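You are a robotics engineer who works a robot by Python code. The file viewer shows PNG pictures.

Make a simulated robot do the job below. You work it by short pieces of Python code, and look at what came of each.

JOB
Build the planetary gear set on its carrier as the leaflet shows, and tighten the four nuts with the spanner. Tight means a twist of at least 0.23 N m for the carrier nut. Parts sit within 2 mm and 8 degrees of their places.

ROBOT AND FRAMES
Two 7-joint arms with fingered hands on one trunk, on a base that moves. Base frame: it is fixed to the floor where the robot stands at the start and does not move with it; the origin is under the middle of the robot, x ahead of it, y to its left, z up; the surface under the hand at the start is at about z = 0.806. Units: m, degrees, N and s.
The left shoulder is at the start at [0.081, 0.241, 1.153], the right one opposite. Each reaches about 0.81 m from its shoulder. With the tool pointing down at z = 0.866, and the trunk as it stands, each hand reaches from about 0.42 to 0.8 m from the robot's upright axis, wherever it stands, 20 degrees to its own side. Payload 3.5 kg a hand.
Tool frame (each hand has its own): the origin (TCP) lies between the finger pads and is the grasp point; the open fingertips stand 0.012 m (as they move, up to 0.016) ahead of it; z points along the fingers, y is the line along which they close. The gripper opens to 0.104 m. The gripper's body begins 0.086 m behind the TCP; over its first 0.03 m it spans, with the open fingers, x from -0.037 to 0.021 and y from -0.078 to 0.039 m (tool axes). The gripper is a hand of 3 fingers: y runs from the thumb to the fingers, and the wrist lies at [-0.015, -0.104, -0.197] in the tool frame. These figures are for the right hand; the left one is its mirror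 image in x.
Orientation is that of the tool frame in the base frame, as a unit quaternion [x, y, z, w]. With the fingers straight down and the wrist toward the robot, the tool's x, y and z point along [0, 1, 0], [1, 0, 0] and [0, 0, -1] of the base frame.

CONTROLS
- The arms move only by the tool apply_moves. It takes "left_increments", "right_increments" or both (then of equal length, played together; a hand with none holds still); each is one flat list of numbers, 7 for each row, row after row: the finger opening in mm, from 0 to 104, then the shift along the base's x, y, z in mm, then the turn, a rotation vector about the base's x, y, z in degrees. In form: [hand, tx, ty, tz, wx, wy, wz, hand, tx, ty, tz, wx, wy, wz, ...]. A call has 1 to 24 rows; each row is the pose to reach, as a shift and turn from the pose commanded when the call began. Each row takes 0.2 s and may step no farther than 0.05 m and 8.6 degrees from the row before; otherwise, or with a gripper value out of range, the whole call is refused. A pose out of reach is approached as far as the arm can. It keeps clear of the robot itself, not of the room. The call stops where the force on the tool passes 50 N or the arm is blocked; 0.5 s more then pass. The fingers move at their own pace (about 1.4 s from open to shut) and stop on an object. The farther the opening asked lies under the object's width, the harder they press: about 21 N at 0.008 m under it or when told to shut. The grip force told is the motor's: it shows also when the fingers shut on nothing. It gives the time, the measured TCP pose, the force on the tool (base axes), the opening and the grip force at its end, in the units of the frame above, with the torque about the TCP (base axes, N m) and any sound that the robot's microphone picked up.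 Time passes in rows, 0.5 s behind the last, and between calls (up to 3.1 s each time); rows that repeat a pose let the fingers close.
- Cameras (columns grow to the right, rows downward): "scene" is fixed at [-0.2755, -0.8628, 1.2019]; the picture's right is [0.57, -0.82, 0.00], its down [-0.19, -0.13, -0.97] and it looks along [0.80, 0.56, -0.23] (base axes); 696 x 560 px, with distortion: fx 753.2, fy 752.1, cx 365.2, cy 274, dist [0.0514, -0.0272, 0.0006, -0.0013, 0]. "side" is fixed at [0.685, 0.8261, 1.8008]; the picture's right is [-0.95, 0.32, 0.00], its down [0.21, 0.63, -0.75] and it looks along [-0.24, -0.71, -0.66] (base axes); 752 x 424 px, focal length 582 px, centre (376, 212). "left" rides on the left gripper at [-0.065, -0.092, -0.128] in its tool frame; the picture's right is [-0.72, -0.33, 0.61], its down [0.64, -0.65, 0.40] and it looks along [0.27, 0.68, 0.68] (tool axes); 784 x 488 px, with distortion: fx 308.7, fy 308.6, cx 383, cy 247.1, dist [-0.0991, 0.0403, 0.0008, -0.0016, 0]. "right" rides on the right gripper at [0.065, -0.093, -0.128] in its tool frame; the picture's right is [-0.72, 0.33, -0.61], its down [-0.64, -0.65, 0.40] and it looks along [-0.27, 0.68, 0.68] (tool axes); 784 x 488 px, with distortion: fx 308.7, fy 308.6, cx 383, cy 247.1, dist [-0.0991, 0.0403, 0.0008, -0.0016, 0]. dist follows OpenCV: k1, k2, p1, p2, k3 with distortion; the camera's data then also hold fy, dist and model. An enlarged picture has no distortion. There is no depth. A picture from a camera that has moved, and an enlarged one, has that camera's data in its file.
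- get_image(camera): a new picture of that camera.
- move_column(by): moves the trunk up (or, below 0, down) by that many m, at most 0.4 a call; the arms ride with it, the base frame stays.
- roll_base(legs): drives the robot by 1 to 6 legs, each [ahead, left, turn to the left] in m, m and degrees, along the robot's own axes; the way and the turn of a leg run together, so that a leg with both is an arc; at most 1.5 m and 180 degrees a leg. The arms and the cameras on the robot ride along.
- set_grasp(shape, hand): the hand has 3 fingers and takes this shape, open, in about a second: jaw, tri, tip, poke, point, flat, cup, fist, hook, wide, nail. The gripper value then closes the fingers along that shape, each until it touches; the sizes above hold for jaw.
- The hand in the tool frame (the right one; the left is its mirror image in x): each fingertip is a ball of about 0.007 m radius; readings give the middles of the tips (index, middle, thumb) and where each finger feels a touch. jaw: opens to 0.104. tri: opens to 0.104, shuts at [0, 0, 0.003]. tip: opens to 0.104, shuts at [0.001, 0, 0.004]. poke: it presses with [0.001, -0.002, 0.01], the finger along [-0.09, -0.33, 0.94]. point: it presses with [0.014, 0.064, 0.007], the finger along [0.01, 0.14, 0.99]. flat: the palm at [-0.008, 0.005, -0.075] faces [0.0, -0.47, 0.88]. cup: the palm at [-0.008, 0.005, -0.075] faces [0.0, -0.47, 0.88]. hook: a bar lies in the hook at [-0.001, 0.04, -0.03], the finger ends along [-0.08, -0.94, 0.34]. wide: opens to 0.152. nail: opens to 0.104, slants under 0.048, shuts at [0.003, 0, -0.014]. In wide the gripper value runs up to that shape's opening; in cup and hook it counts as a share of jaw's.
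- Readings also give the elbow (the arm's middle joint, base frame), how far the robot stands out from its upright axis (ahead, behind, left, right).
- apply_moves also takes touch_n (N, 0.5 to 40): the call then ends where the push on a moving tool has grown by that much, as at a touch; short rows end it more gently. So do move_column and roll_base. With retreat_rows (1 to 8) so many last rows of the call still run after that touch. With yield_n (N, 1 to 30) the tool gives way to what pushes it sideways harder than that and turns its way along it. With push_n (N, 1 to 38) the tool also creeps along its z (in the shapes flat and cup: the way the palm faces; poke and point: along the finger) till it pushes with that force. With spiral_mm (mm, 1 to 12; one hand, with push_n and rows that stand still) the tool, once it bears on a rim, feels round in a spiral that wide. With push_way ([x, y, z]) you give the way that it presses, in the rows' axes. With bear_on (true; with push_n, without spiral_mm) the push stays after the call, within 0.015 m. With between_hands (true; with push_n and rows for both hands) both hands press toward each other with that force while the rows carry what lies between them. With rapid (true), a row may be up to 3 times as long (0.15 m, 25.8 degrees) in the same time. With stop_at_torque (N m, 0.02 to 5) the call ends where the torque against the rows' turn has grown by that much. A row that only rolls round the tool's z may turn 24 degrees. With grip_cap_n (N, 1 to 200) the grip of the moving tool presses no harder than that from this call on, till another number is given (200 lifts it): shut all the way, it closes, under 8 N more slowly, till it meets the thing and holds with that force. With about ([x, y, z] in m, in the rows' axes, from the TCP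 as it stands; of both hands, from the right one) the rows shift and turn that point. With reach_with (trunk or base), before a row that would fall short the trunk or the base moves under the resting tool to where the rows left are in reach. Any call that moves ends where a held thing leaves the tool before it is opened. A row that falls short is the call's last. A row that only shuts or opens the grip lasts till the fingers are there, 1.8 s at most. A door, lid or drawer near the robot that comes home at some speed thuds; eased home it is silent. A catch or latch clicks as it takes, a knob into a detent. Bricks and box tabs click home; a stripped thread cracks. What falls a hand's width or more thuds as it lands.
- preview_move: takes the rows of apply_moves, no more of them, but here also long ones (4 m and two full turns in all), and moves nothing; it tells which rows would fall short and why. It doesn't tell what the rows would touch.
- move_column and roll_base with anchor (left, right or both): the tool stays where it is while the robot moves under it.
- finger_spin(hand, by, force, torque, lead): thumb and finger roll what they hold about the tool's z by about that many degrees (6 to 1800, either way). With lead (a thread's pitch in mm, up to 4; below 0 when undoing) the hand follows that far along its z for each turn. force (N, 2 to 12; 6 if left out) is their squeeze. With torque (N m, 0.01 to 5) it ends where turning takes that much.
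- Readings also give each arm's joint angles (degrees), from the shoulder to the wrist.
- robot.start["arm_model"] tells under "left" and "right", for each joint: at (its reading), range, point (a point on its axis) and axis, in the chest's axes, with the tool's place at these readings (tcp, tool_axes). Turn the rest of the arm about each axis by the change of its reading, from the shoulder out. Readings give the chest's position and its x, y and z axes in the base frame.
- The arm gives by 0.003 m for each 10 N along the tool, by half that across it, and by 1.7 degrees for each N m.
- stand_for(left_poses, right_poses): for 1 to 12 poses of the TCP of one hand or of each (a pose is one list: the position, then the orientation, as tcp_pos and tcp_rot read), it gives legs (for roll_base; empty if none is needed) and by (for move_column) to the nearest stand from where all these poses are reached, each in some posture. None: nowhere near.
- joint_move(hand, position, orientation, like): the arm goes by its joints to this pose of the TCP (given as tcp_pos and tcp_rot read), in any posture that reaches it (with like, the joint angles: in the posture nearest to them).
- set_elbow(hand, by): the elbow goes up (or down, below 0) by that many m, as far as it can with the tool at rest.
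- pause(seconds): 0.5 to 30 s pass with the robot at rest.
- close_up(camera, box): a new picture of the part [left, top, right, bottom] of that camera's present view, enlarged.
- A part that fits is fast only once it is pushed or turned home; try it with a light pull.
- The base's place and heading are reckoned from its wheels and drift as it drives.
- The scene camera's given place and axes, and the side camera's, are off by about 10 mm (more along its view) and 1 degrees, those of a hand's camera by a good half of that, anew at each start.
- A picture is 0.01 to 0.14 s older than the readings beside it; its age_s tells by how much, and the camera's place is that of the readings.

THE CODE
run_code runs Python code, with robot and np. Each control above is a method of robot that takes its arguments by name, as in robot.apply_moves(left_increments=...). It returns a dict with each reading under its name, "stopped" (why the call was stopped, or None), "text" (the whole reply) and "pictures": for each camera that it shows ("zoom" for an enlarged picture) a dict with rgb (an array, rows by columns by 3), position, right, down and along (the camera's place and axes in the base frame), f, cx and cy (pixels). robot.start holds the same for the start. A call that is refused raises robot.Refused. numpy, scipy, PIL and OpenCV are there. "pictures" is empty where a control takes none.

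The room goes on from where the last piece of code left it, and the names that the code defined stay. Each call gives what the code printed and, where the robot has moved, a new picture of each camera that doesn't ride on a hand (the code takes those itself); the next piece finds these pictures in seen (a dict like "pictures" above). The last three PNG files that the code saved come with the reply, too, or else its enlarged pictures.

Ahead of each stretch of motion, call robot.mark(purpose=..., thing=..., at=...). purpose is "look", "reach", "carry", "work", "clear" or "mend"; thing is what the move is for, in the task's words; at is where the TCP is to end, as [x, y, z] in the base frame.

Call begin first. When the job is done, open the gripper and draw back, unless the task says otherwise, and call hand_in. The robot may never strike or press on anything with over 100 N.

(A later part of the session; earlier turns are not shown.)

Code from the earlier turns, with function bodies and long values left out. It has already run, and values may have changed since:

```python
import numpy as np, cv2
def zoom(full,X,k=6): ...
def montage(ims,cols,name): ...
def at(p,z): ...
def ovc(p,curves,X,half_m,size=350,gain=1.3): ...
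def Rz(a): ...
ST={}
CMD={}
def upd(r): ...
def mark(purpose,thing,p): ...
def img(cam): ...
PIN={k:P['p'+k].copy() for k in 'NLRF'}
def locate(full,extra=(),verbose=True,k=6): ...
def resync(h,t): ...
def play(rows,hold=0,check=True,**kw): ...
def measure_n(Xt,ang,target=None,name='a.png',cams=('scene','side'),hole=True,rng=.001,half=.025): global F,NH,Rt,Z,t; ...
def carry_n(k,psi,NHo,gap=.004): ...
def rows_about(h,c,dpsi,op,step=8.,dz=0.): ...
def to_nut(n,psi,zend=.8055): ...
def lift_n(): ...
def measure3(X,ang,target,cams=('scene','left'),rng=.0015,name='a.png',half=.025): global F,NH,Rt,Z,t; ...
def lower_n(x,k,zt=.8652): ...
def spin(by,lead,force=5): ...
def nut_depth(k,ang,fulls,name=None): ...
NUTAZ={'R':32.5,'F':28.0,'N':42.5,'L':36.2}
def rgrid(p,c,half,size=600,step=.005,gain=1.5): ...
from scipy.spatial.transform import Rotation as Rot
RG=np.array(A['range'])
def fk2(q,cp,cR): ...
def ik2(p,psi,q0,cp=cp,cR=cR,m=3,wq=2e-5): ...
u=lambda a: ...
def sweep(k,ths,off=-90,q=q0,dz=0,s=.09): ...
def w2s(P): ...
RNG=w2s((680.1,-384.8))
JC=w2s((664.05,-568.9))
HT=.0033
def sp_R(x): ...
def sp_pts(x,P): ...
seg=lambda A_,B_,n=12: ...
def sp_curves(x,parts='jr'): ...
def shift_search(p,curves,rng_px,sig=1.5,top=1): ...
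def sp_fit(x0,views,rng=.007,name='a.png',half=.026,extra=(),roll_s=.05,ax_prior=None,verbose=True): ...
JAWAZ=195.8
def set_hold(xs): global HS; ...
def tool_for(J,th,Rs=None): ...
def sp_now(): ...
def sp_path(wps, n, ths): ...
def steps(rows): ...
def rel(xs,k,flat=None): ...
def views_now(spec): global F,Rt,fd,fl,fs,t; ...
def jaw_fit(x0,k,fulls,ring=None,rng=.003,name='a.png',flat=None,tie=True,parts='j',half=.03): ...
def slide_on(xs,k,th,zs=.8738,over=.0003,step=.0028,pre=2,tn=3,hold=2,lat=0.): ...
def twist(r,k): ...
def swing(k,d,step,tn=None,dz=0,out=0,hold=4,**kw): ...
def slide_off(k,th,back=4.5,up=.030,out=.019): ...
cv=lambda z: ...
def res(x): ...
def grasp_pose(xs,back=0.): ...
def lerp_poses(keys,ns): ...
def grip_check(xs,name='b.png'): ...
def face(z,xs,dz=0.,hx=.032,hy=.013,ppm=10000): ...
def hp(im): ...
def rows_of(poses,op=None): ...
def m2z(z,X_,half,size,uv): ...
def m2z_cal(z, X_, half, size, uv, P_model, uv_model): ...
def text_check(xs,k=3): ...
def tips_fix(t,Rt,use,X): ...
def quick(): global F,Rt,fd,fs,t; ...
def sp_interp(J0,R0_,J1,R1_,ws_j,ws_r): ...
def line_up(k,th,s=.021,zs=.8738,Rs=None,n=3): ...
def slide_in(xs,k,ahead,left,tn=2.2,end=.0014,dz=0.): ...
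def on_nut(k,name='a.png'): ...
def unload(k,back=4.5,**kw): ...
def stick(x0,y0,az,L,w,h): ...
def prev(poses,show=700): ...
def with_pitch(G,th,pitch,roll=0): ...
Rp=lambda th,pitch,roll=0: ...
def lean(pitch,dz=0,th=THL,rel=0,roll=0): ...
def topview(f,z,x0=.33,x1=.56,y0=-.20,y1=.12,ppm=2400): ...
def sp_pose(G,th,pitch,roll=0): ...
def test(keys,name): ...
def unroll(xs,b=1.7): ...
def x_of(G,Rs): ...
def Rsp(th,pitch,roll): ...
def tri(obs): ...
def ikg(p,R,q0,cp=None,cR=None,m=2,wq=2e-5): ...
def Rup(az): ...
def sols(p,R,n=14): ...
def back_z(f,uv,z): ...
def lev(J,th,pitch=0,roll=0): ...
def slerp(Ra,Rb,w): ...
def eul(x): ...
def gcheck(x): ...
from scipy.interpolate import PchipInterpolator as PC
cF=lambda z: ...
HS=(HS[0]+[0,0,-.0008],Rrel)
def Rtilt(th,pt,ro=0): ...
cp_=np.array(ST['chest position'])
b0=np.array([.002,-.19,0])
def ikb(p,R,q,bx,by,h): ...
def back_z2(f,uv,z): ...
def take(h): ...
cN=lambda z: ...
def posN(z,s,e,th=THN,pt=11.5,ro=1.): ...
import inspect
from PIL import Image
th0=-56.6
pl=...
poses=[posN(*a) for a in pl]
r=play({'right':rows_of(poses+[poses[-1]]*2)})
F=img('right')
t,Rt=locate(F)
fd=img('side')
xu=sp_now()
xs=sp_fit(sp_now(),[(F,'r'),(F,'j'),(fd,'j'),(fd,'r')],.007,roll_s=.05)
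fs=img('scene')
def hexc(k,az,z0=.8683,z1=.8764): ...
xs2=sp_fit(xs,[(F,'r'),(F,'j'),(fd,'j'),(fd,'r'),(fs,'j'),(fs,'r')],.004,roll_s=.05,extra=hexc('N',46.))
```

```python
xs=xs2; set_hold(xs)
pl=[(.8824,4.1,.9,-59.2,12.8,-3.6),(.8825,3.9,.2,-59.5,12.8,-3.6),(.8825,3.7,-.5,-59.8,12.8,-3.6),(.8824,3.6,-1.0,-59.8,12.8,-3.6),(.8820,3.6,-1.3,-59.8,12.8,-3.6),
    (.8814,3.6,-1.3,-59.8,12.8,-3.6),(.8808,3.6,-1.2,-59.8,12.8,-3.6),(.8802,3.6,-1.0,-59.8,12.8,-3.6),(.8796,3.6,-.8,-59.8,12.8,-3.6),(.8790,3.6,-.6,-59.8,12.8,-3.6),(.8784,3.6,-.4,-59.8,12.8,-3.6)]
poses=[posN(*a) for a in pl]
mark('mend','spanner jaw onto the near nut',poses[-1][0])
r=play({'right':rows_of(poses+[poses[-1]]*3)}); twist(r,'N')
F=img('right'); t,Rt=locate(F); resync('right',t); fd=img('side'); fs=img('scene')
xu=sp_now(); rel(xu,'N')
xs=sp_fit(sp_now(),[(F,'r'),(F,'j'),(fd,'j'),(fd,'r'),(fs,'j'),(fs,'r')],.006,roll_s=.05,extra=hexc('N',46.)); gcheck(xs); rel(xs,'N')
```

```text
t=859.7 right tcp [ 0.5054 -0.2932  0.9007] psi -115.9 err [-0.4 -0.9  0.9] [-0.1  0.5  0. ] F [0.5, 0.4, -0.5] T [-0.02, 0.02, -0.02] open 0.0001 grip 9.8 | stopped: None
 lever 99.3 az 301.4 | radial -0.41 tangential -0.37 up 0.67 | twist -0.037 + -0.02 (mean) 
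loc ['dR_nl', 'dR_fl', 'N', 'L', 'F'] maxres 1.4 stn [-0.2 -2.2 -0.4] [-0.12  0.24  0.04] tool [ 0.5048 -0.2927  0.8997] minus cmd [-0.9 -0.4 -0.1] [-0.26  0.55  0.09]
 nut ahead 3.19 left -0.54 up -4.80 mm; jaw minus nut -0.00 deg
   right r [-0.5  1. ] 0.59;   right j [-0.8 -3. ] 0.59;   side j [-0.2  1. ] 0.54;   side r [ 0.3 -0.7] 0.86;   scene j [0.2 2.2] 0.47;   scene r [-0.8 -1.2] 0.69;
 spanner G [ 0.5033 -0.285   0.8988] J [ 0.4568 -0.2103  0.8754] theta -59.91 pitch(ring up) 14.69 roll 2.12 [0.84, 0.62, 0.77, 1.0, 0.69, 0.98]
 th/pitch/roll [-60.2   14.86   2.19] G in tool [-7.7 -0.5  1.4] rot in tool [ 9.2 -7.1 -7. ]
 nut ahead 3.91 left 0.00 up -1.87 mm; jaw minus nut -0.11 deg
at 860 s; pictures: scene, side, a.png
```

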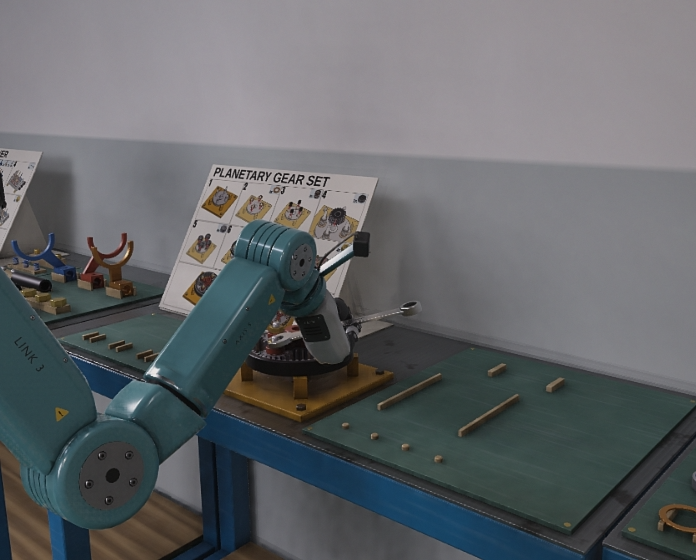

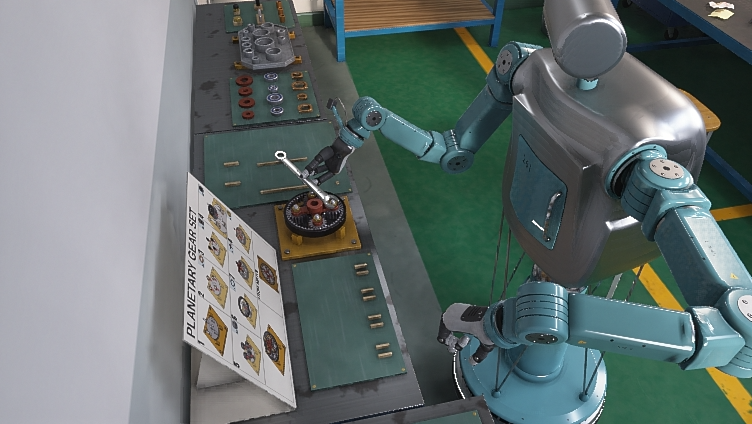

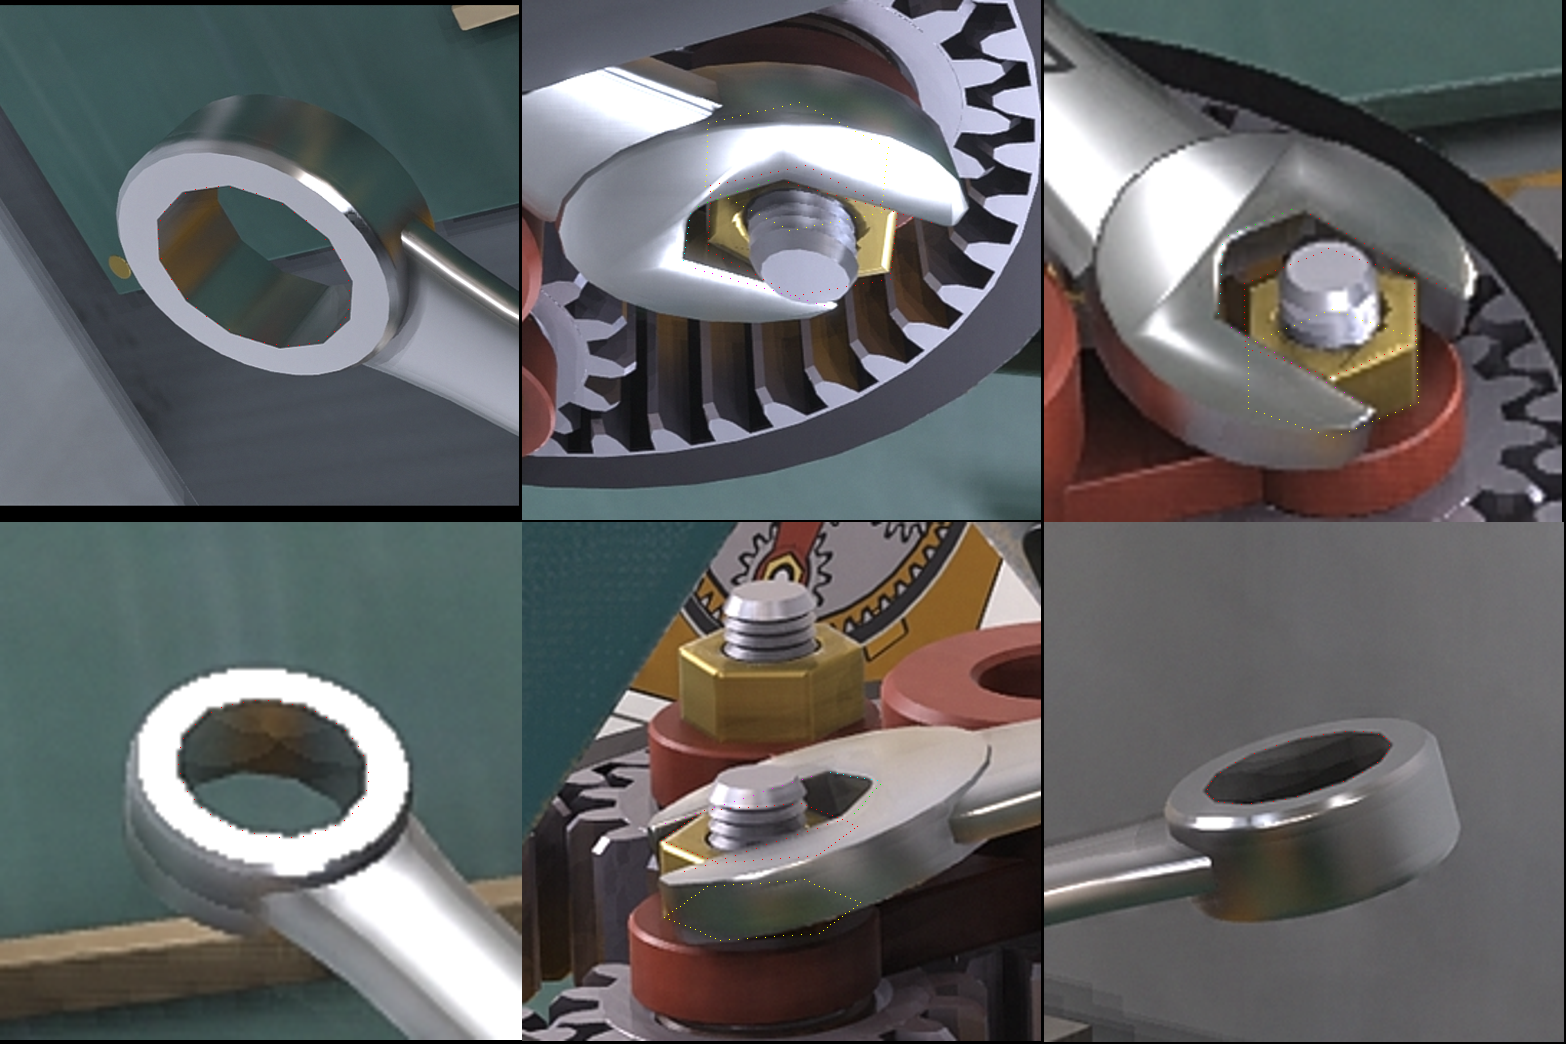

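```python
set_hold(xs)
pl=[(.8753,3.2,0,-60,14,-1.5),(.8751,2.4,0,-60.3,12.8,-1.0),(.8749,1.9,0,-61,11.8,-.5)]
poses=[posN(*a) for a in pl]
c=at(PIN['N'],0); p1,R1=poses[-1]
for i in range(1,7):
    Q=Rz(-3.0*i); poses.append((at(c,p1[2])+Q@(p1-at(c,p1[2])),Q@R1))
prev(poses)
mark('work','near carrier nut, tightened with the spanner',poses[-1][0])
r=play({'right':rows_of(poses+[poses[-1]]*5)},touch_n=7); twist(r,'N'); print(r.get('right_touch'), r['text'][-300:])
F=img('right'); t,Rt=locate(F); resync('right',t); fd=img('side'); fs=img('scene')
xu=sp_now(); rel(xu,'N')
xs=sp_fit(sp_now(),[(F,'r'),(F,'j'),(fd,'j'),(fd,'r')],.007,roll_s=.05); gcheck(xs); rel(xs,'N')
```

```text
every row is in reach
right fingertips at the last pose, as now bent (base frame): [[0.479, -0.315, 0.893], [0.478, -0.296, 0.889], [0.478, -0.304, 0.9]]
t=862.7 right tcp [ 0.476  -0.304   0.8924] psi -147.7 err [ 2.5  0.  -1.2] [-0.   0.2 -0.3] F [2.8, 0.2, 0.2] T [-0.01, -0.01, -0.01] open 0.0001 grip 9.7 | stopped: None
 lever 98.4 az 281.4 | radial 0.54 tangential 3.24 up 0.87 | twist 0.319 + -0.01 (mean) 
[[0.0088, 0.0007, 0.0007], [-0.0093, 0.0032, 0.0033], [0.0006, -0.0043, 0.0021]]  turn about the tool's z of: [80.0, -360.0]
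trunk travel left (down, up): [-0.25, 0.504]
robot x, y, heading: [-0.098, 0.0048, 0.4]
stands out: [0.589, 0.24, 0.592, 0.384]
chest position: [-0.0378, 0.0025, 1.1572]
chest axes: [[0.9853, 0.0049, -0.1709], [-0.0049, 1.0, 0.0], [0.1709, 0.0008, 0.9853]]
loc ['dR_nl', 'N', 'L', 'R', 'F'] maxres 1.1 stn [-0.6 -0.4 -1. ] [ 0.02  0.12 -0.03] tool [ 0.475  -0.3043  0.8935] minus cmd [ 1.5 -0.3 -0. ] [-0.02  0.33 -0.28]
 nut ahead 2.91 left 1.64 up -1.39 mm; jaw minus nut -19.48 deg
   right r [-1.   1.7] 0.74;   right j [ 2.  -1.7] 0.46;   side j [0.7 0. ] 0.59;   side r [-1.  -0.2] 0.85;
 spanner G [ 0.4764 -0.2967  0.8932] J [ 0.4553 -0.2102  0.8742] theta -77.86 pitch(ring up) 11.83 roll 4.21 [0.82, 0.75, 0.77, 1.0]
 th/pitch/roll [-78.31  11.92   4.31] G in tool [-7.5 -0.6  1.7] rot in tool [10.7 -8.6 -7.4]
 nut ahead 2.93 left -0.11 up -0.66 mm; jaw minus nut -18.06 deg
at 863 s; pictures: scene, side, a.png
```

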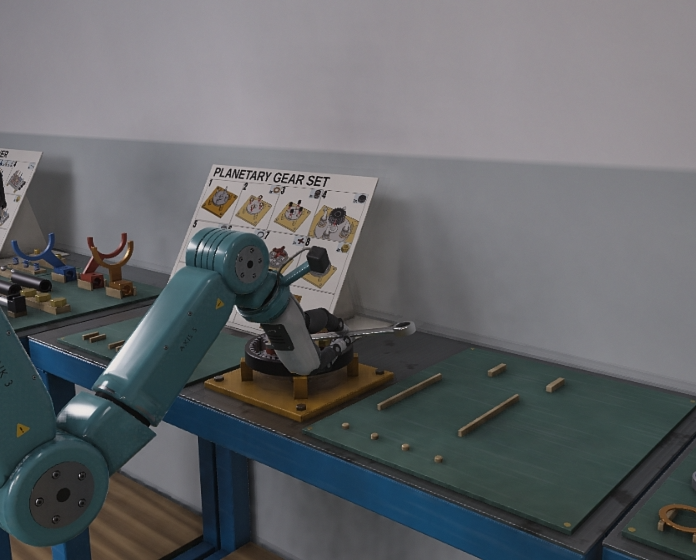

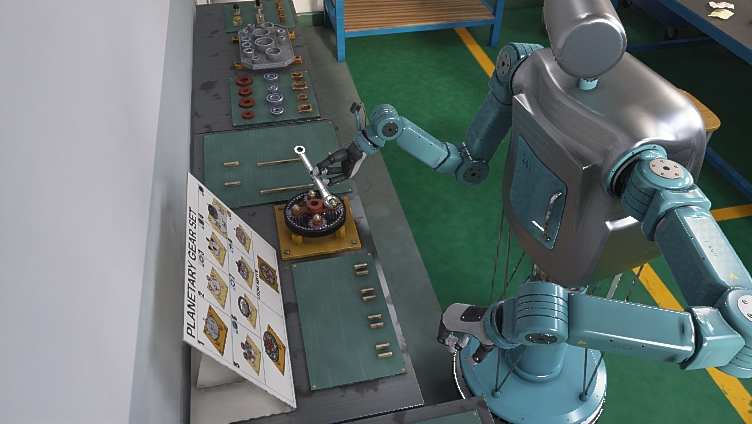

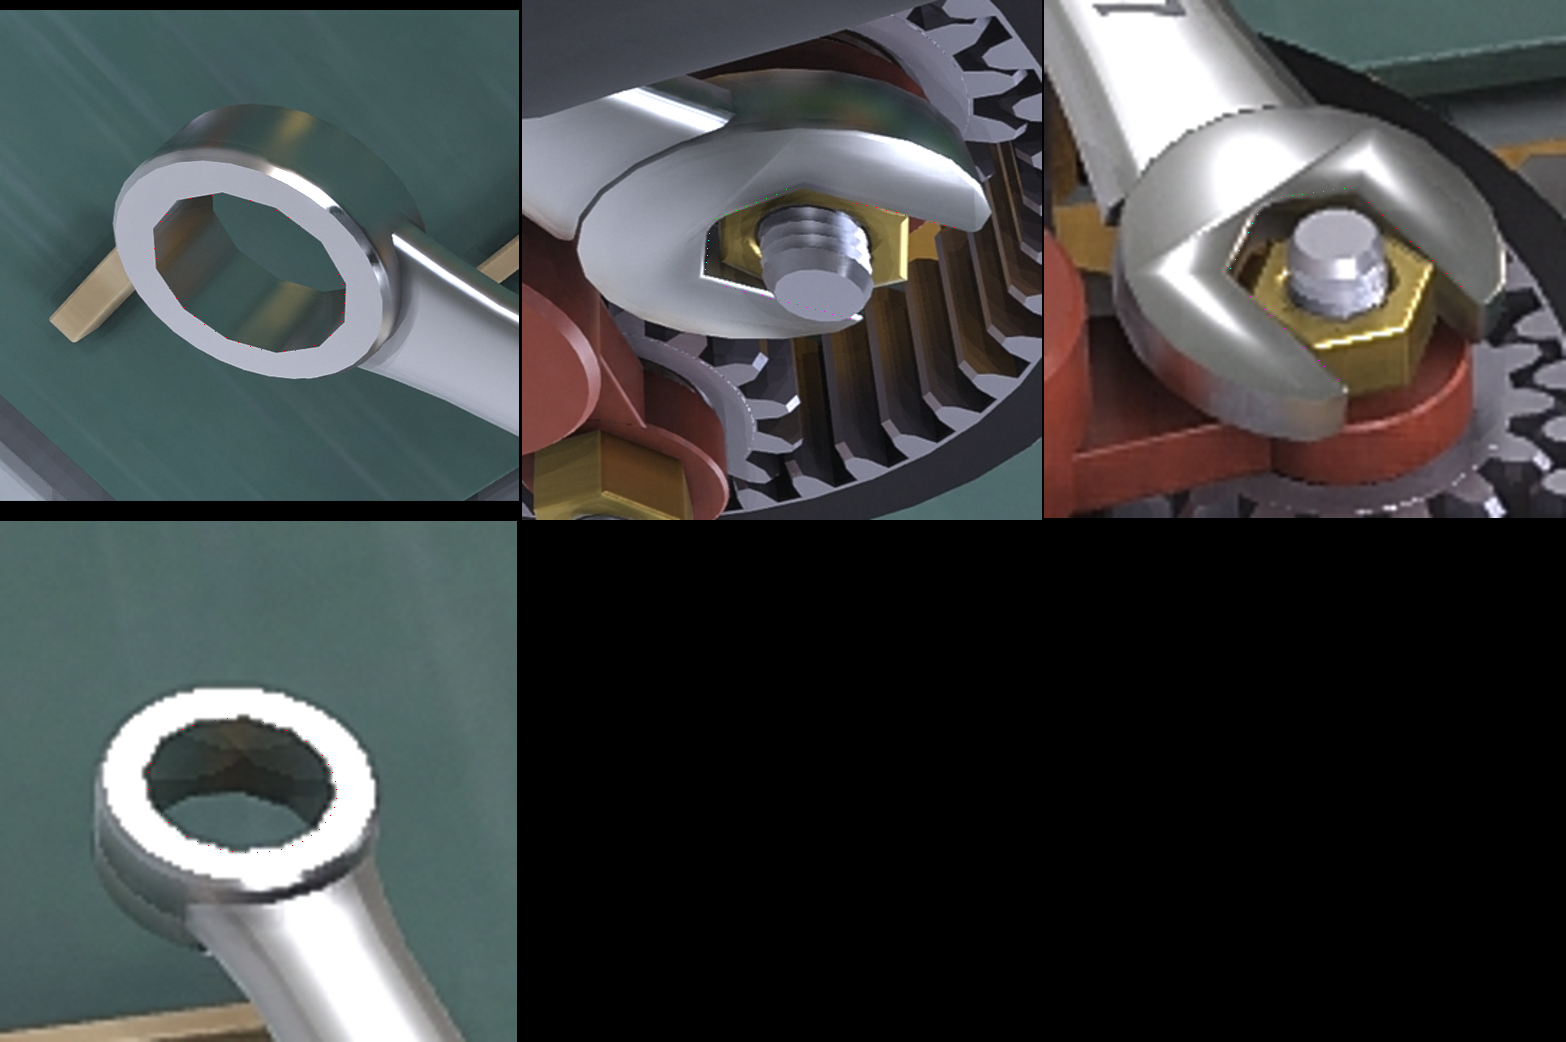

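```python
set_hold(xs); NUTAZ['N']=31.9
p0,R0=CMD['right']; c=at(PIN['N'],p0[2]); poses=[]
for back,out,up in [(2,.2,0),(4,.5,0),(4.8,1,.5),(4.8,1.8,2.5),(4.8,2.6,5.5),(4.8,3.2,9.5),(4.8,3.6,14.5),(4.8,4,21),(4.8,4,28)]:
    Q=Rz(back); a=Q@(p0-c); a/=np.linalg.norm(a)
    poses.append((c+Q@(p0-c)+u(-74+JAWAZ+180)*out/1000+[0,0,up/1000],Q@R0))
prev(poses)
mark('carry','spanner, off the near nut',poses[-1][0])
r=play({'right':rows_of(poses)}); twist(r,'N'); print(r['right_fingertips'])
F=img('right'); t,Rt=locate(F); resync('right',t); fd=img('side'); fs=img('scene')
xs=sp_fit(sp_now(),[(F,'r'),(F,'j'),(fd,'j'),(fd,'r')],.009,roll_s=.05); gcheck(xs); rel(xs,'N')
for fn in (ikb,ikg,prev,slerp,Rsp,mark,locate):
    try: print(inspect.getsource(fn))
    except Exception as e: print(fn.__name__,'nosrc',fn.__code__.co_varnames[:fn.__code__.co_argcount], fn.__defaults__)
```

```text
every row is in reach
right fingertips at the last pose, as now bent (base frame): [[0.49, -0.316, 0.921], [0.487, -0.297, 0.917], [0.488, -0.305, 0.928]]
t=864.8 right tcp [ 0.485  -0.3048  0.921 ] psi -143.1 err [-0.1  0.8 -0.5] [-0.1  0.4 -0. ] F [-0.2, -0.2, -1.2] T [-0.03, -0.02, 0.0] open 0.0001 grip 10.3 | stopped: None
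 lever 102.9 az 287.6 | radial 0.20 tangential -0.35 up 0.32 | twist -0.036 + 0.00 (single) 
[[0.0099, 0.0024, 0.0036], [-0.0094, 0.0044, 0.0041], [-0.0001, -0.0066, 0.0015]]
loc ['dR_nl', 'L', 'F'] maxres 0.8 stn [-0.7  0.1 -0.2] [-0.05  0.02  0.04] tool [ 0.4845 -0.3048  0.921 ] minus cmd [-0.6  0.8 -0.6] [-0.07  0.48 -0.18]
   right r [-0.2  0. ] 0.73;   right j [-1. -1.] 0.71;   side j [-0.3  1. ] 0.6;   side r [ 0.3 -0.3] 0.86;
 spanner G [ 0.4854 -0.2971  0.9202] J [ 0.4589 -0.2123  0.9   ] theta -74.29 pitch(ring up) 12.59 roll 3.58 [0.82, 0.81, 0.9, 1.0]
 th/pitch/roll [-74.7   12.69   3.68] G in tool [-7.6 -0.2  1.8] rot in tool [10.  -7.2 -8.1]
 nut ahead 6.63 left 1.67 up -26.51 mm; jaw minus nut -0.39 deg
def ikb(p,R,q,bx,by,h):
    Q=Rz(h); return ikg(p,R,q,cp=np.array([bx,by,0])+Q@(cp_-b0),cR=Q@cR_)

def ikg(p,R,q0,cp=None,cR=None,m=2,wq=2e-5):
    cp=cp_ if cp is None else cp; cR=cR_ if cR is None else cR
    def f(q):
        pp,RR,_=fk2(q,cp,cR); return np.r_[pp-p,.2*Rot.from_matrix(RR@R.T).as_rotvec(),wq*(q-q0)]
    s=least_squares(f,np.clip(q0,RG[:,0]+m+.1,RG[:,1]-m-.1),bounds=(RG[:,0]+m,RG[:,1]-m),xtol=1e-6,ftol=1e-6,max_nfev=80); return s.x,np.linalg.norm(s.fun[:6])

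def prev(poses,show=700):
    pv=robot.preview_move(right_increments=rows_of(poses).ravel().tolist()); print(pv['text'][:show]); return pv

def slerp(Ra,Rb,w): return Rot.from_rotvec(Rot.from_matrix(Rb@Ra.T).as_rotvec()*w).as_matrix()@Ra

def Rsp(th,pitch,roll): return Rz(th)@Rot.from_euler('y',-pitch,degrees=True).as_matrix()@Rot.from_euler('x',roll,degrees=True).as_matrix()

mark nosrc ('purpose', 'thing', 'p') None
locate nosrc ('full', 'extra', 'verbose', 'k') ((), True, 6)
at 865 s; pictures: scene, side, a.png
```

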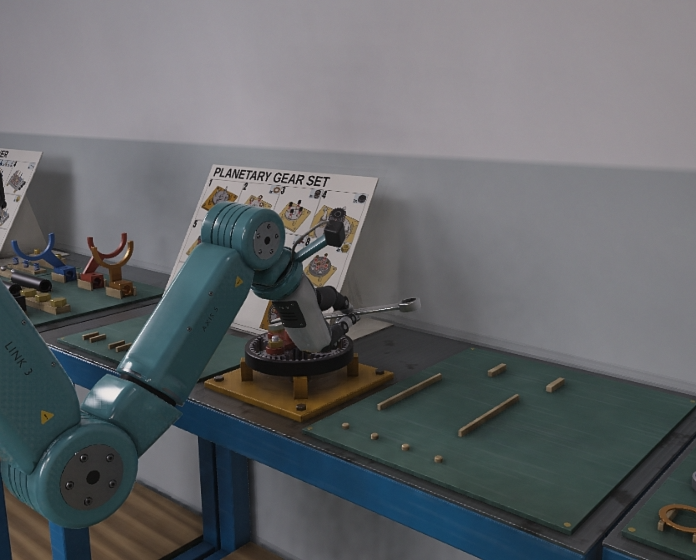

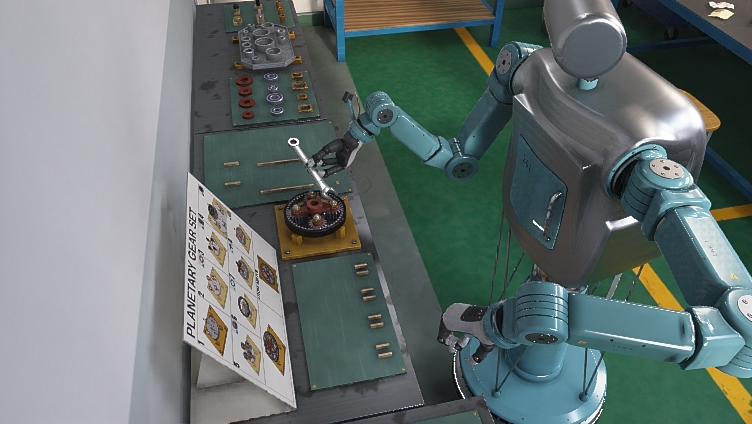

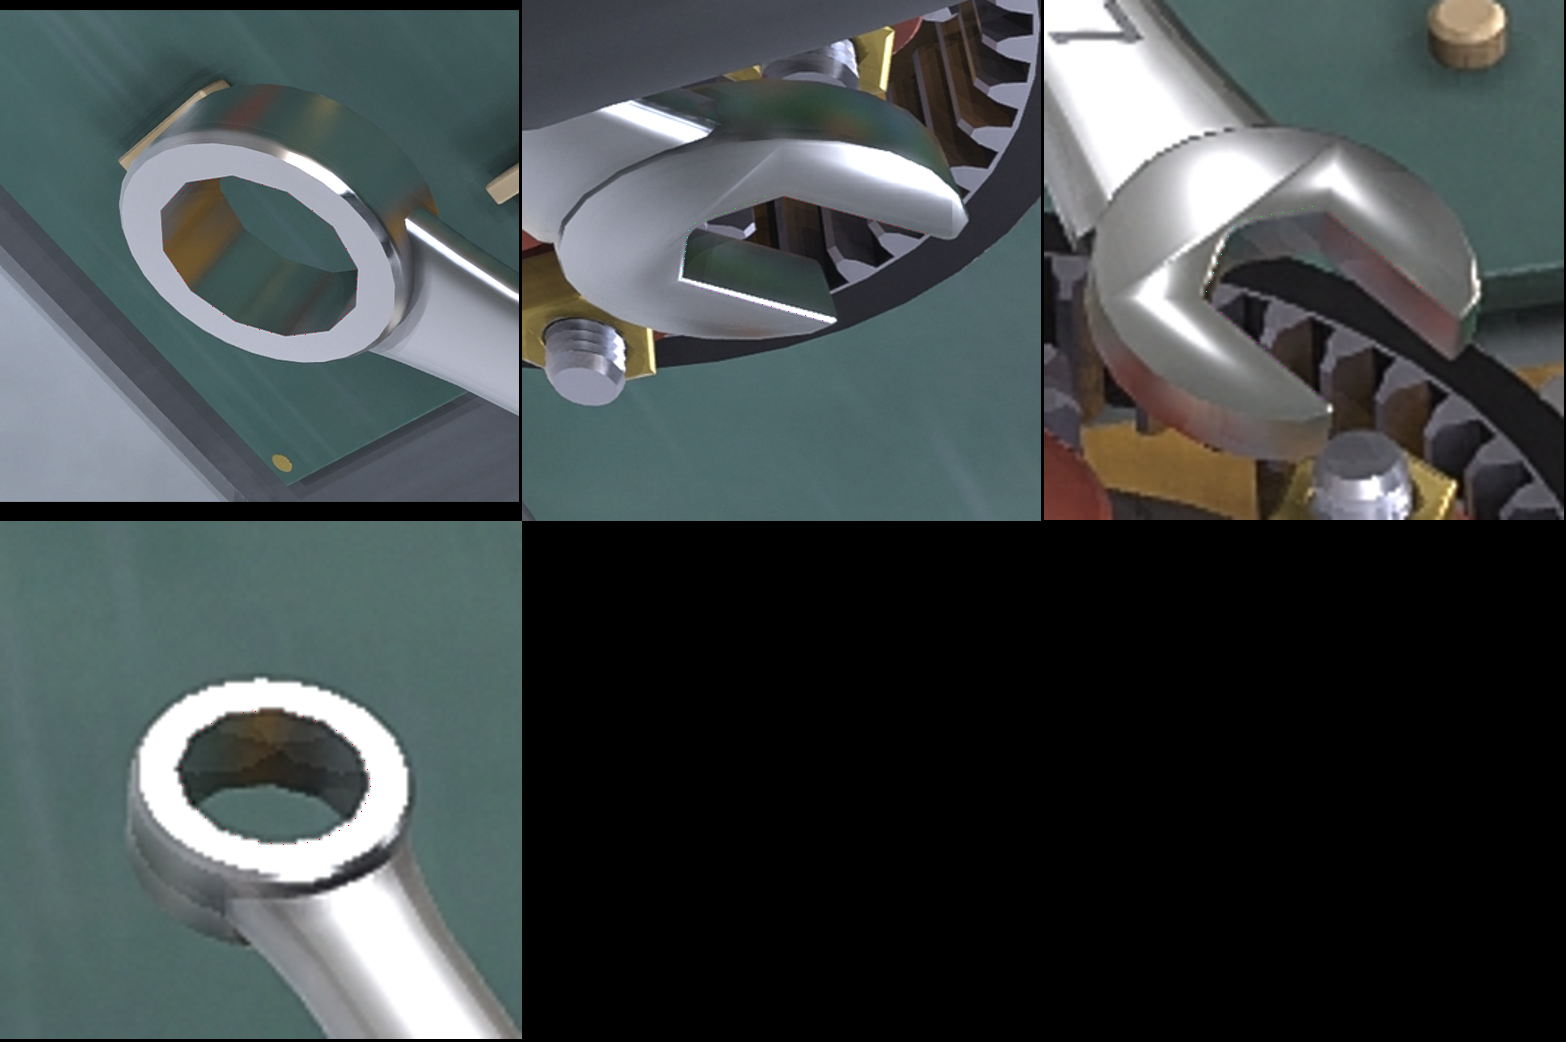

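```python
set_hold(xs)
print([k for k in ST.keys()])
q=np.array(ST['right_joints'] if 'right_joints' in ST else ST[[k for k in ST if 'joint' in k and 'right' in k][0]]); print(q, RG.T)
print(cp_,b0)
def tool_G(G,Rs): R=Rs@HS[1].T; return np.array(G)-R@HS[0],R
def back_path(G0,e0,G1,n=22,roll1=-55):
    P=[]
    ws=np.linspace(0,1,400)
    fth=PC([0,.12,.35,1],[e0[0],e0[0]+4,e0[0]+36,84.3]); fro=PC([0,.3,.5,1],[e0[2],-42,roll1,roll1]); fpi=PC([0,.4,1],[e0[1],0,0])
    fx=PC([0,.6,.8,1],[G0[0],G0[0]+.012,G0[0]+.6*(G1[0]-G0[0]),G1[0]]); fy=PC([0,1],[G0[1],G1[1]]); fz=PC([0,.3,.7,1],[G0[2],G0[2]-.005,G1[2]+.035,G1[2]])
    Rs=[Rsp(float(fth(w)),float(fpi(w)),float(fro(w))) for w in ws]
    ang=np.r_[0,np.cumsum([np.degrees(np.linalg.norm(Rot.from_matrix(Rs[i+1]@Rs[i].T).as_rotvec())) for i in range(len(ws)-1)])]
    st=np.ones(n); st[0]=.6; st[-1]=.45; st[-2]=.8; tt=np.cumsum(st)/st.sum()*ang[-1]
    for a in tt:
        w=np.interp(a,ang,ws); P.append(tool_G([float(fx(w)),float(fy(w)),float(fz(w))],Rsp(float(fth(w)),float(fpi(w)),float(fro(w)))))
    print('total turn',ang[-1],'per row',ang[-1]/st.sum()); return P
BS=np.array([.12,-.25,0]); G0=xs[:3]+BS
P=back_path(G0,eul(xs),[.664,-.478,.838],n=24)
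qq=q.copy()
for p,R in P:
    qq,e=ikb(p,R,qq,.02,-.25,0); print(p.round(3),qq.round(0),'%.4f'%e)
```

```text
['stopped', 'text', 'clock', 'left_tcp_pos', 'left_tcp_rot', 'left_wrist_force', 'left_ft_torque', 'left_opening', 'left_finger_force', 'left_shape', 'left_fingertips', 'left_joint angles', 'left_elbow', 'right_tcp_pos', 'right_tcp_rot', 'right_wrist_force', 'right_ft_torque', 'right_opening', 'right_finger_force', 'right_shape', 'right_fingertips', 'right_joint angles', 'right_elbow', 'trunk travel left (down, up)', 'robot x, y, heading', 'stands out', 'chest position', 'chest axes', 'arm_model', "left joints allow a turn about the tool's z of", 'left_mean force', 'left_touch', 'right_mean force', 'stopped in row 6 (left hand)', 'stopped in row 13 (left hand)', 'stopped in row 10 (left hand)', 'taken', 'left hand out of reach, approached as far as the arm can', 'stopped in row 8 (left hand)', "right joints allow a turn about the tool's z of", 'right_touch', 'stopped in row 5 (right hand)', 'stopped in row 7 (right hand)', 'fingers rolled', 'strokes', 'stopped in row 10 (right hand)', 'stopped in row 20 (right hand)', 'stopped in row 14 (right hand)', 'stopped in row 6 (right hand)']
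[ 25.8   7.2   8.2 119.2  11.5 -92.  167.9] [[ -66.  -23. -147.    2. -164. -115. -172.]
 [ 170.  147.  147.  144.  164.  115.  172.]]
[ 0.063  -0.1892  1.1564] [ 0.002 -0.19   0.   ]
total turn 190.59390492201942 per row 8.341089930941768
[ 0.605 -0.553  0.921] [ 29.   7.   7. 118.  10. -98. 169.] 0.0000
[ 0.605 -0.55   0.921] [  36.    7.    5.  114.    9. -108.  170.] 0.0000
[ 0.605 -0.547  0.921] [  40.    9.    3.  108.    9. -113.  170.] 0.0107
[ 0.606 -0.544  0.92 ] [  42.   13.   -0.  103.   16. -113.  170.] 0.0300
[ 0.608 -0.54   0.919] [  48.   22.   -9.   94.   30. -113.  170.] 0.0393
[ 0.609 -0.537  0.918] [  60.   31.  -24.   84.   46. -113.  170.] 0.0355
[ 0.611 -0.534  0.917] [  69.   34.  -39.   77.   56. -113.  170.] 0.0224
[ 0.613 -0.53   0.915] [  76.   34.  -51.   75.   62. -113.  170.] 0.0063
[ 0.615 -0.527  0.912] [  80.   33.  -58.   73.   64. -113.  166.] 0.0000
[ 0.617 -0.523  0.908] [  82.   32.  -62.   71.   62. -113.  158.] 0.0000
[ 0.619 -0.518  0.903] [  83.   31.  -65.   70.   61. -112.  151.] 0.0000
[ 0.621 -0.514  0.897] [  83.   31.  -66.   71.   60. -110.  143.] 0.0000
[ 0.624 -0.51   0.891] [  83.   32.  -68.   72.   59. -107.  136.] 0.0000
[ 0.626 -0.505  0.885] [  83.   32.  -69.   72.   59. -104.  128.] 0.0000
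[ 0.63  -0.501  0.879] [  83.   32.  -70.   72.   58. -101.  120.] 0.0000
[ 0.636 -0.497  0.874] [ 83.  31. -71.  70.  58. -97. 112.] 0.0000
[ 0.642 -0.493  0.869] [ 83.  31. -72.  69.  58. -94. 103.] 0.0000
[ 0.647 -0.489  0.864] [ 83.  30. -73.  67.  58. -91.  94.] 0.0000
[ 0.651 -0.485  0.86 ] [ 83.  30. -74.  65.  59. -87.  86.] 0.0000
[ 0.655 -0.482  0.855] [ 83.  29. -74.  63.  59. -84.  77.] 0.0000
[ 0.659 -0.478  0.85 ] [ 83.  28. -74.  61.  60. -81.  67.] 0.0000
[ 0.663 -0.475  0.846] [ 83.  27. -74.  58.  62. -78.  58.] 0.0000
[ 0.665 -0.472  0.842] [ 83.  26. -74.  56.  63. -76.  50.] 0.0000
[ 0.667 -0.471  0.84 ] [ 83.  25. -74.  54.  64. -75.  45.] 0.0000
at 865 s; pictures: none, as the robot has not moved
```

```python
def sp_ext(p,R):
    Rs=R@HS[1]; G=p+R@HS[0]; L=np.array([[-.105,.015,0],[-.105,-.022,0],[-.085,.016,0],[-.085,-.022,0],[.105,0,0],[.09,.014,0],[.09,-.014,0]]); X=G+L@Rs.T; cam=p+R@np.array([.065,-.093,-.128]); return X[:,2].min(),X[:,0].max(),cam
def back2(p0,R0,G1,n=22,up=.02):
    p1,R1=tool_G(G1,Rsp(84.3,0,-55)); st=np.ones(n); st[0]=.6; st[-1]=.45; st[-2]=.8; ws=np.cumsum(st)/st.sum(); P=[]
    fx=PC([0,.55,.8,1],[p0[0],p0[0]+.012,p0[0]+.65*(p1[0]-p0[0]),p1[0]]); fy=PC([0,1],[p0[1],p1[1]]); fz=PC([0,.35,.75,1],[p0[2],p0[2]+up,p1[2]+.05,p1[2]])
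    for w in ws: P.append((np.array([float(fx(w)),float(fy(w)),float(fz(w))]),slerp(R0,R1,w)))
    a=np.degrees(np.linalg.norm(Rot.from_matrix(R1@R0.T).as_rotvec())); print('turn',a,a/st.sum(),Rot.from_matrix(R1@R0.T).as_rotvec()); return P
P=back2(CMD['right'][0]+BS,CMD['right'][1],[.664,-.478,.838],n=22,up=.01)
qq=q.copy()
for p,R in P:
    qq,e=ikb(p,R,qq,.02,-.25,0); zm,xm,cam=sp_ext(p,R); print(p.round(3),qq.round(0),'%.4f zmin %.3f xmax %.3f'%(e,zm,xm),cam.round(2))
```

```text
turn 155.6163905130448 7.463615851944594 [-1.3708  0.1536  2.3397]
[ 0.605 -0.552  0.923] [ 26.   9.   8. 119.  14. -92. 165.] 0.0000 zmin 0.894 xmax 0.647 [ 0.51 -0.62  1.04]
[ 0.605 -0.548  0.926] [ 26.  12.   7. 119.  18. -93. 159.] 0.0000 zmin 0.892 xmax 0.655 [ 0.51 -0.62  1.05]
[ 0.605 -0.544  0.928] [ 27.  15.   6. 118.  22. -93. 154.] 0.0000 zmin 0.888 xmax 0.662 [ 0.52 -0.62  1.06]
[ 0.606 -0.54   0.93 ] [ 28.  17.   6. 116.  26. -94. 148.] 0.0000 zmin 0.884 xmax 0.669 [ 0.53 -0.62  1.07]
[ 0.607 -0.536  0.93 ] [ 30.  20.   4. 115.  29. -95. 143.] 0.0000 zmin 0.879 xmax 0.675 [ 0.54 -0.61  1.07]
[ 0.608 -0.532  0.931] [ 31.  22.   3. 113.  32. -95. 137.] 0.0000 zmin 0.875 xmax 0.682 [ 0.55 -0.6   1.08]
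[ 0.609 -0.528  0.931] [ 33.  25.   1. 111.  35. -96. 131.] 0.0000 zmin 0.872 xmax 0.687 [ 0.56 -0.59  1.08]
[ 0.61  -0.524  0.931] [ 36.  26.  -1. 109.  37. -96. 125.] 0.0000 zmin 0.869 xmax 0.692 [ 0.57 -0.58  1.09]
[ 0.612 -0.52   0.929] [ 38.  28.  -3. 106.  39. -96. 119.] 0.0000 zmin 0.866 xmax 0.696 [ 0.58 -0.57  1.09]
[ 0.613 -0.516  0.926] [ 40.  29.  -6. 103.  41. -97. 113.] 0.0000 zmin 0.862 xmax 0.698 [ 0.59 -0.56  1.09]
[ 0.615 -0.512  0.922] [ 43.  30.  -8. 100.  42. -97. 106.] 0.0000 zmin 0.858 xmax 0.699 [ 0.6  -0.55  1.09]
[ 0.617 -0.508  0.917] [ 46.  31. -11.  97.  43. -97. 100.] 0.0000 zmin 0.854 xmax 0.698 [ 0.61 -0.54  1.09]
[ 0.62  -0.504  0.911] [ 48.  31. -15.  94.  44. -97.  93.] 0.0000 zmin 0.850 xmax 0.698 [ 0.61 -0.52  1.08]
[ 0.626 -0.5    0.904] [ 52.  30. -18.  90.  44. -96.  86.] 0.0000 zmin 0.847 xmax 0.698 [ 0.62 -0.51  1.07]
[ 0.632 -0.496  0.897] [ 55.  30. -21.  85.  43. -96.  79.] 0.0000 zmin 0.844 xmax 0.698 [ 0.63 -0.49  1.07]
[ 0.639 -0.492  0.89 ] [ 58.  28. -25.  80.  43. -95.  72.] 0.0000 zmin 0.842 xmax 0.698 [ 0.64 -0.48  1.06]
[ 0.645 -0.488  0.883] [ 61.  27. -28.  75.  42. -94.  65.] 0.0000 zmin 0.840 xmax 0.695 [ 0.64 -0.46  1.05]
[ 0.65  -0.484  0.874] [ 64.  25. -32.  71.  41. -93.  58.] 0.0000 zmin 0.837 xmax 0.691 [ 0.64 -0.45  1.04]
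[ 0.655 -0.48   0.865] [ 66.  23. -35.  66.  40. -91.  51.] 0.0000 zmin 0.834 xmax 0.689 [ 0.65 -0.43  1.03]
[ 0.66  -0.476  0.854] [ 69.  21. -38.  61.  39. -89.  44.] 0.0000 zmin 0.831 xmax 0.686 [ 0.65 -0.42  1.02]
[ 0.665 -0.473  0.845] [ 70.  19. -40.  56.  39. -87.  39.] 0.0000 zmin 0.827 xmax 0.683 [ 0.65 -0.41  1.  ]
[ 0.667 -0.471  0.84 ] [ 71.  18. -42.  54.  38. -86.  36.] 0.0000 zmin 0.825 xmax 0.681 [ 0.65 -0.4   1.  ]
at 865 s; pictures: none, as the robot has not moved
```

```python
mark('carry','spanner, back to its rests',[.667,-.471,.826])
before={h:np.array(ST[h+'_tcp_pos']) for h in('left','right')}
r=robot.roll_base(legs=[[.12,-.25,0]]); upd(r); print(r['text'][:900])
for h in('left','right'):
    d=np.array(ST[h+'_tcp_pos'])-before[h]; print(h,d); CMD[h]=(CMD[h][0]+d,CMD[h][1])
print(np.degrees(Rot.from_matrix(Rot.from_quat(ST['right_tcp_rot']).as_matrix()@CMD['right'][1].T).as_rotvec()))
F=img('right'); fd=img('side'); fs=img('scene')
xs=sp_fit(sp_now(),[(fd,'j'),(fd,'r'),(fs,'r'),(fs,'j')],.009,roll_s=.02); gcheck(xs)
Image.fromarray(F['rgb']).save('r.png')
```

```text
clock: 866.6
left_tcp_pos: [0.5022, 0.1033, 0.9956]
left_tcp_rot: [0.953, 0.303, -0.001, -0.002]
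left_wrist_force: [0.5, 0.1, -0.2]
left_ft_torque: [0.02, -0.01, 0.02]
left_opening: 0.0239
left_finger_force: 0.0
left_shape: tip
left_fingertips: [[0.0, 0.018, 0.0039], [0.0082, -0.0041, -0.0464], [-0.0008, -0.0202, 0.0025]]
left_joint angles: [101.1, 78.5, -84.0, 103.0, 111.3, -65.4, -33.4]
left_elbow: [0.1907, 0.2868, 1.1582]
right_tcp_pos: [0.6083, -0.5541, 0.9208]
right_tcp_rot: [0.589, -0.482, 0.454, -0.463]
right_wrist_force: [0.0, -0.4, -0.9]
right_ft_torque: [-0.02, 0.0, 0.03]
right_opening: 0.0001
right_finger_force: 9.9
right_shape: tri
right_fingertips: [[0.009, 0.0007, 0.0031], [-0.0083, 0.0044, 0.0035], [0.0001, -0.0061, 0.0019]]
right_touch: [[0.0084, -0.0013, 0.0008], [-0.0081, 0.0012, 0.0047], [0.0001, -0.005, 0.0028]]
right_joint angles: [25.9, 7.3, 8.2, 119.2, 11.6, -92.1,
left [ 0.1245 -0.2484  0.0006]
right [ 0.1233 -0.2493 -0.0002]
[ 0.0195  0.5083 -0.4712]
   side j [-1.3  1.8] 0.74;   side r [ 0.2 -1.7] 0.6;   scene r [-1.7 -4.5] 0.46;   scene j [7.8 8.8] 0.14;
 spanner G [ 0.6101 -0.548   0.9162] J [ 0.5865 -0.4651  0.8869] theta -75.57 pitch(ring up) 18.31 roll 3.80 [0.79, 1.0, 0.35, 0.25]
 th/pitch/roll [-76.23  18.63   4.02] G in tool [255.8  12.8  96.6] rot in tool [ 10.4  -5.2 -13.9]
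at 867 s; pictures: scene, side, a.png, r.png
```

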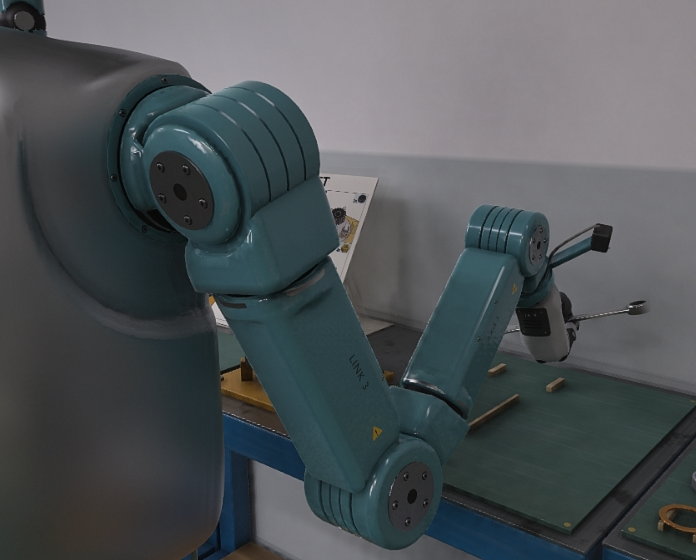

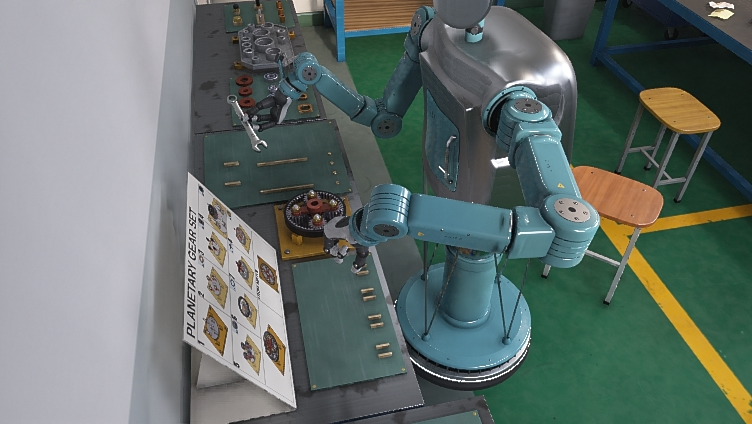

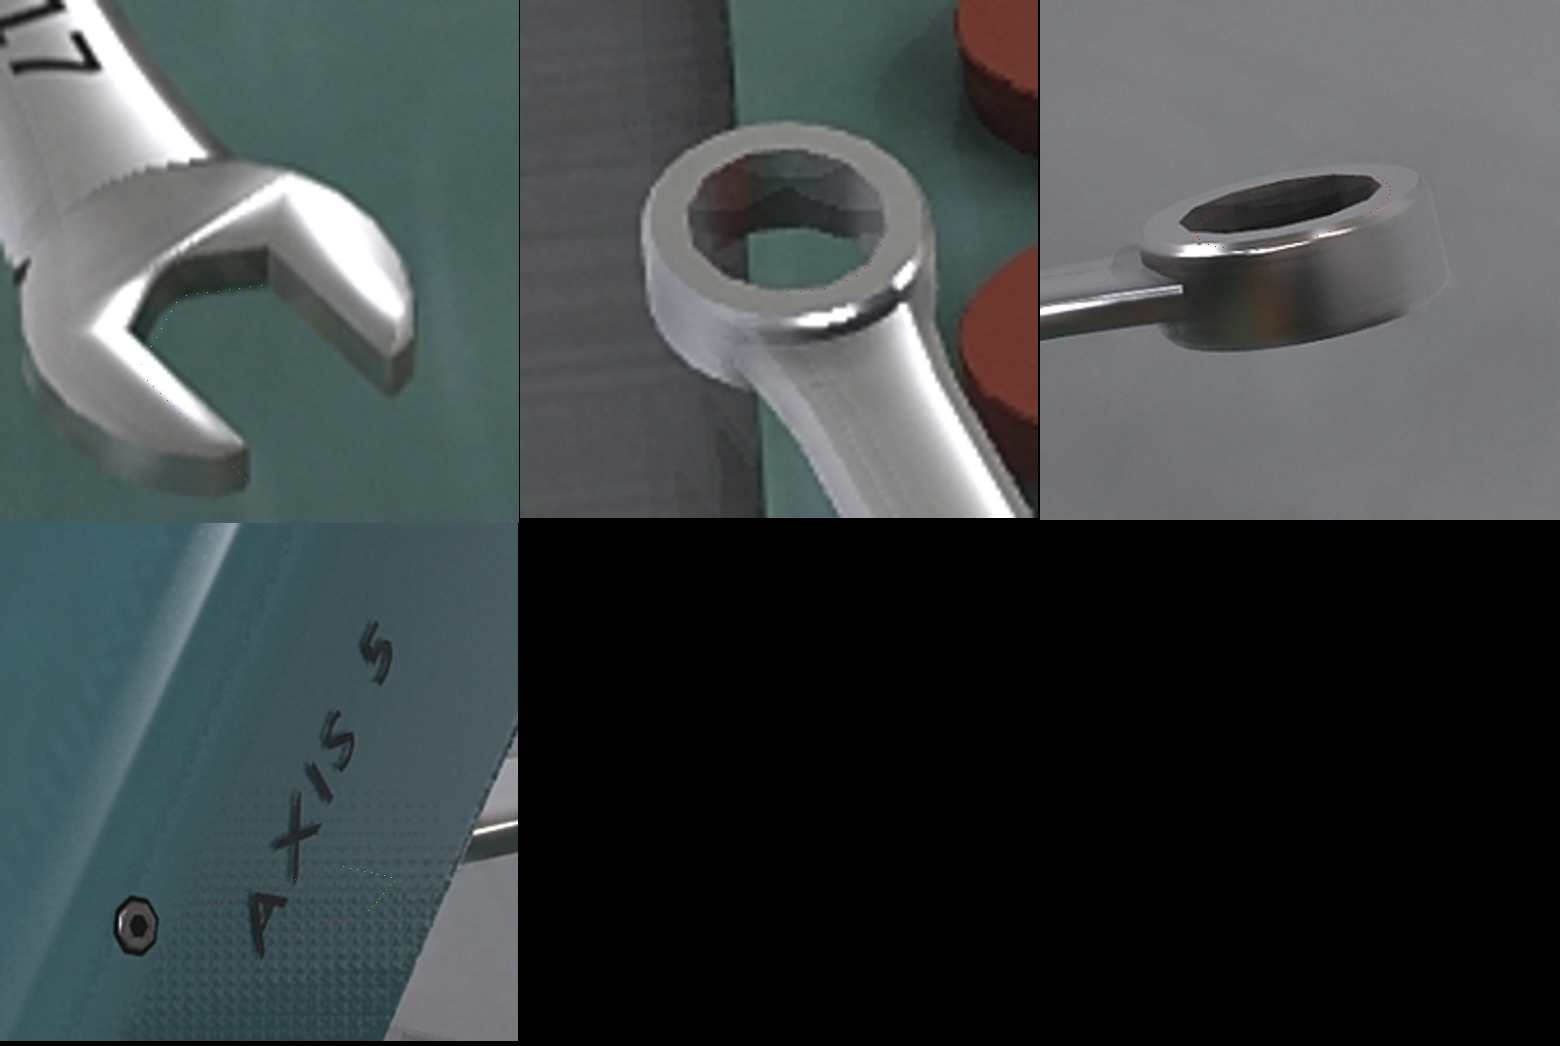

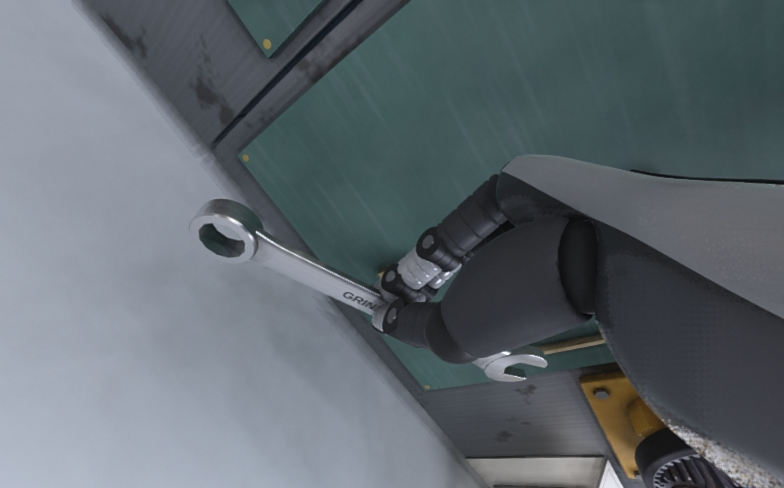

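```python
P=back2(CMD['right'][0],CMD['right'][1],[.664,-.478,.840],n=22,up=.01)
prev(P)
mark('carry','spanner, back to its rests',P[-1][0])
r=play({'right':rows_of(P)}); print(r['right_fingertips'], r['right_joint angles'])
F=img('right'); fd=img('side'); fs=img('scene')
Image.fromarray(F['rgb']).save('r.png')
x0=sp_now(); print(x0,eul(x0))
Gp=CMD['right'][0]+CMD['right'][1]@HS[0]; Rp=CMD['right'][1]@HS[1]
def outline(G,Rs):
    a=np.linspace(0,2*np.pi,50); ring=np.c_[RNG[0]+.0088*np.cos(a),RNG[1]+.0088*np.sin(a),np.full(50,.0056)]
    ax=np.c_[np.linspace(-.09,.09,60),np.zeros(60),np.zeros(60)]
    return [G+ring@Rs.T,G+ax@Rs.T]
cur=outline(Gp,Rp); c0=outline(np.array([.6699,-.478,.817]),Rz(84.3))
pics=[]
for f in (fd,fs):
    z=zoom(f,Gp,3); pics.append(ovc(z,cur+c0,Gp,.13,size=760,gain=1.4))
montage(pics,2,'a.png')
```

```text
turn 155.6163905130448 7.463615851944594 [-1.3708  0.1536  2.3397]
every row is in reach
right fingertips at the last pose, as now bent (base frame): [[0.668, -0.461, 0.841], [0.666, -0.478, 0.838], [0.659, -0.468, 0.844]]
t=871.4 right tcp [ 0.6666 -0.4688  0.8431] psi -15.1 err [-0.3  2.3  1.1] [ 0.  -0.5 -0.2] F [-0.2, -0.6, -1.9] T [0.03, -0.01, 0.01] open 0.0001 grip 9.9 | stopped: None
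[[0.0082, 0.0015, 0.0031], [-0.0085, 0.003, 0.003], [0.0001, -0.0061, 0.0019]] [70.1, 19.2, -41.4, 56.9, 38.2, -87.0, 36.8]
[ 0.664  -0.478   0.84    0.0843 -0.0095 -0.0955] (np.float64(84.29999999999998), np.float64(3.544603966485366e-14), np.float64(-55.00000000000002))
at 871 s; pictures: scene, side, r.png, a.png
```

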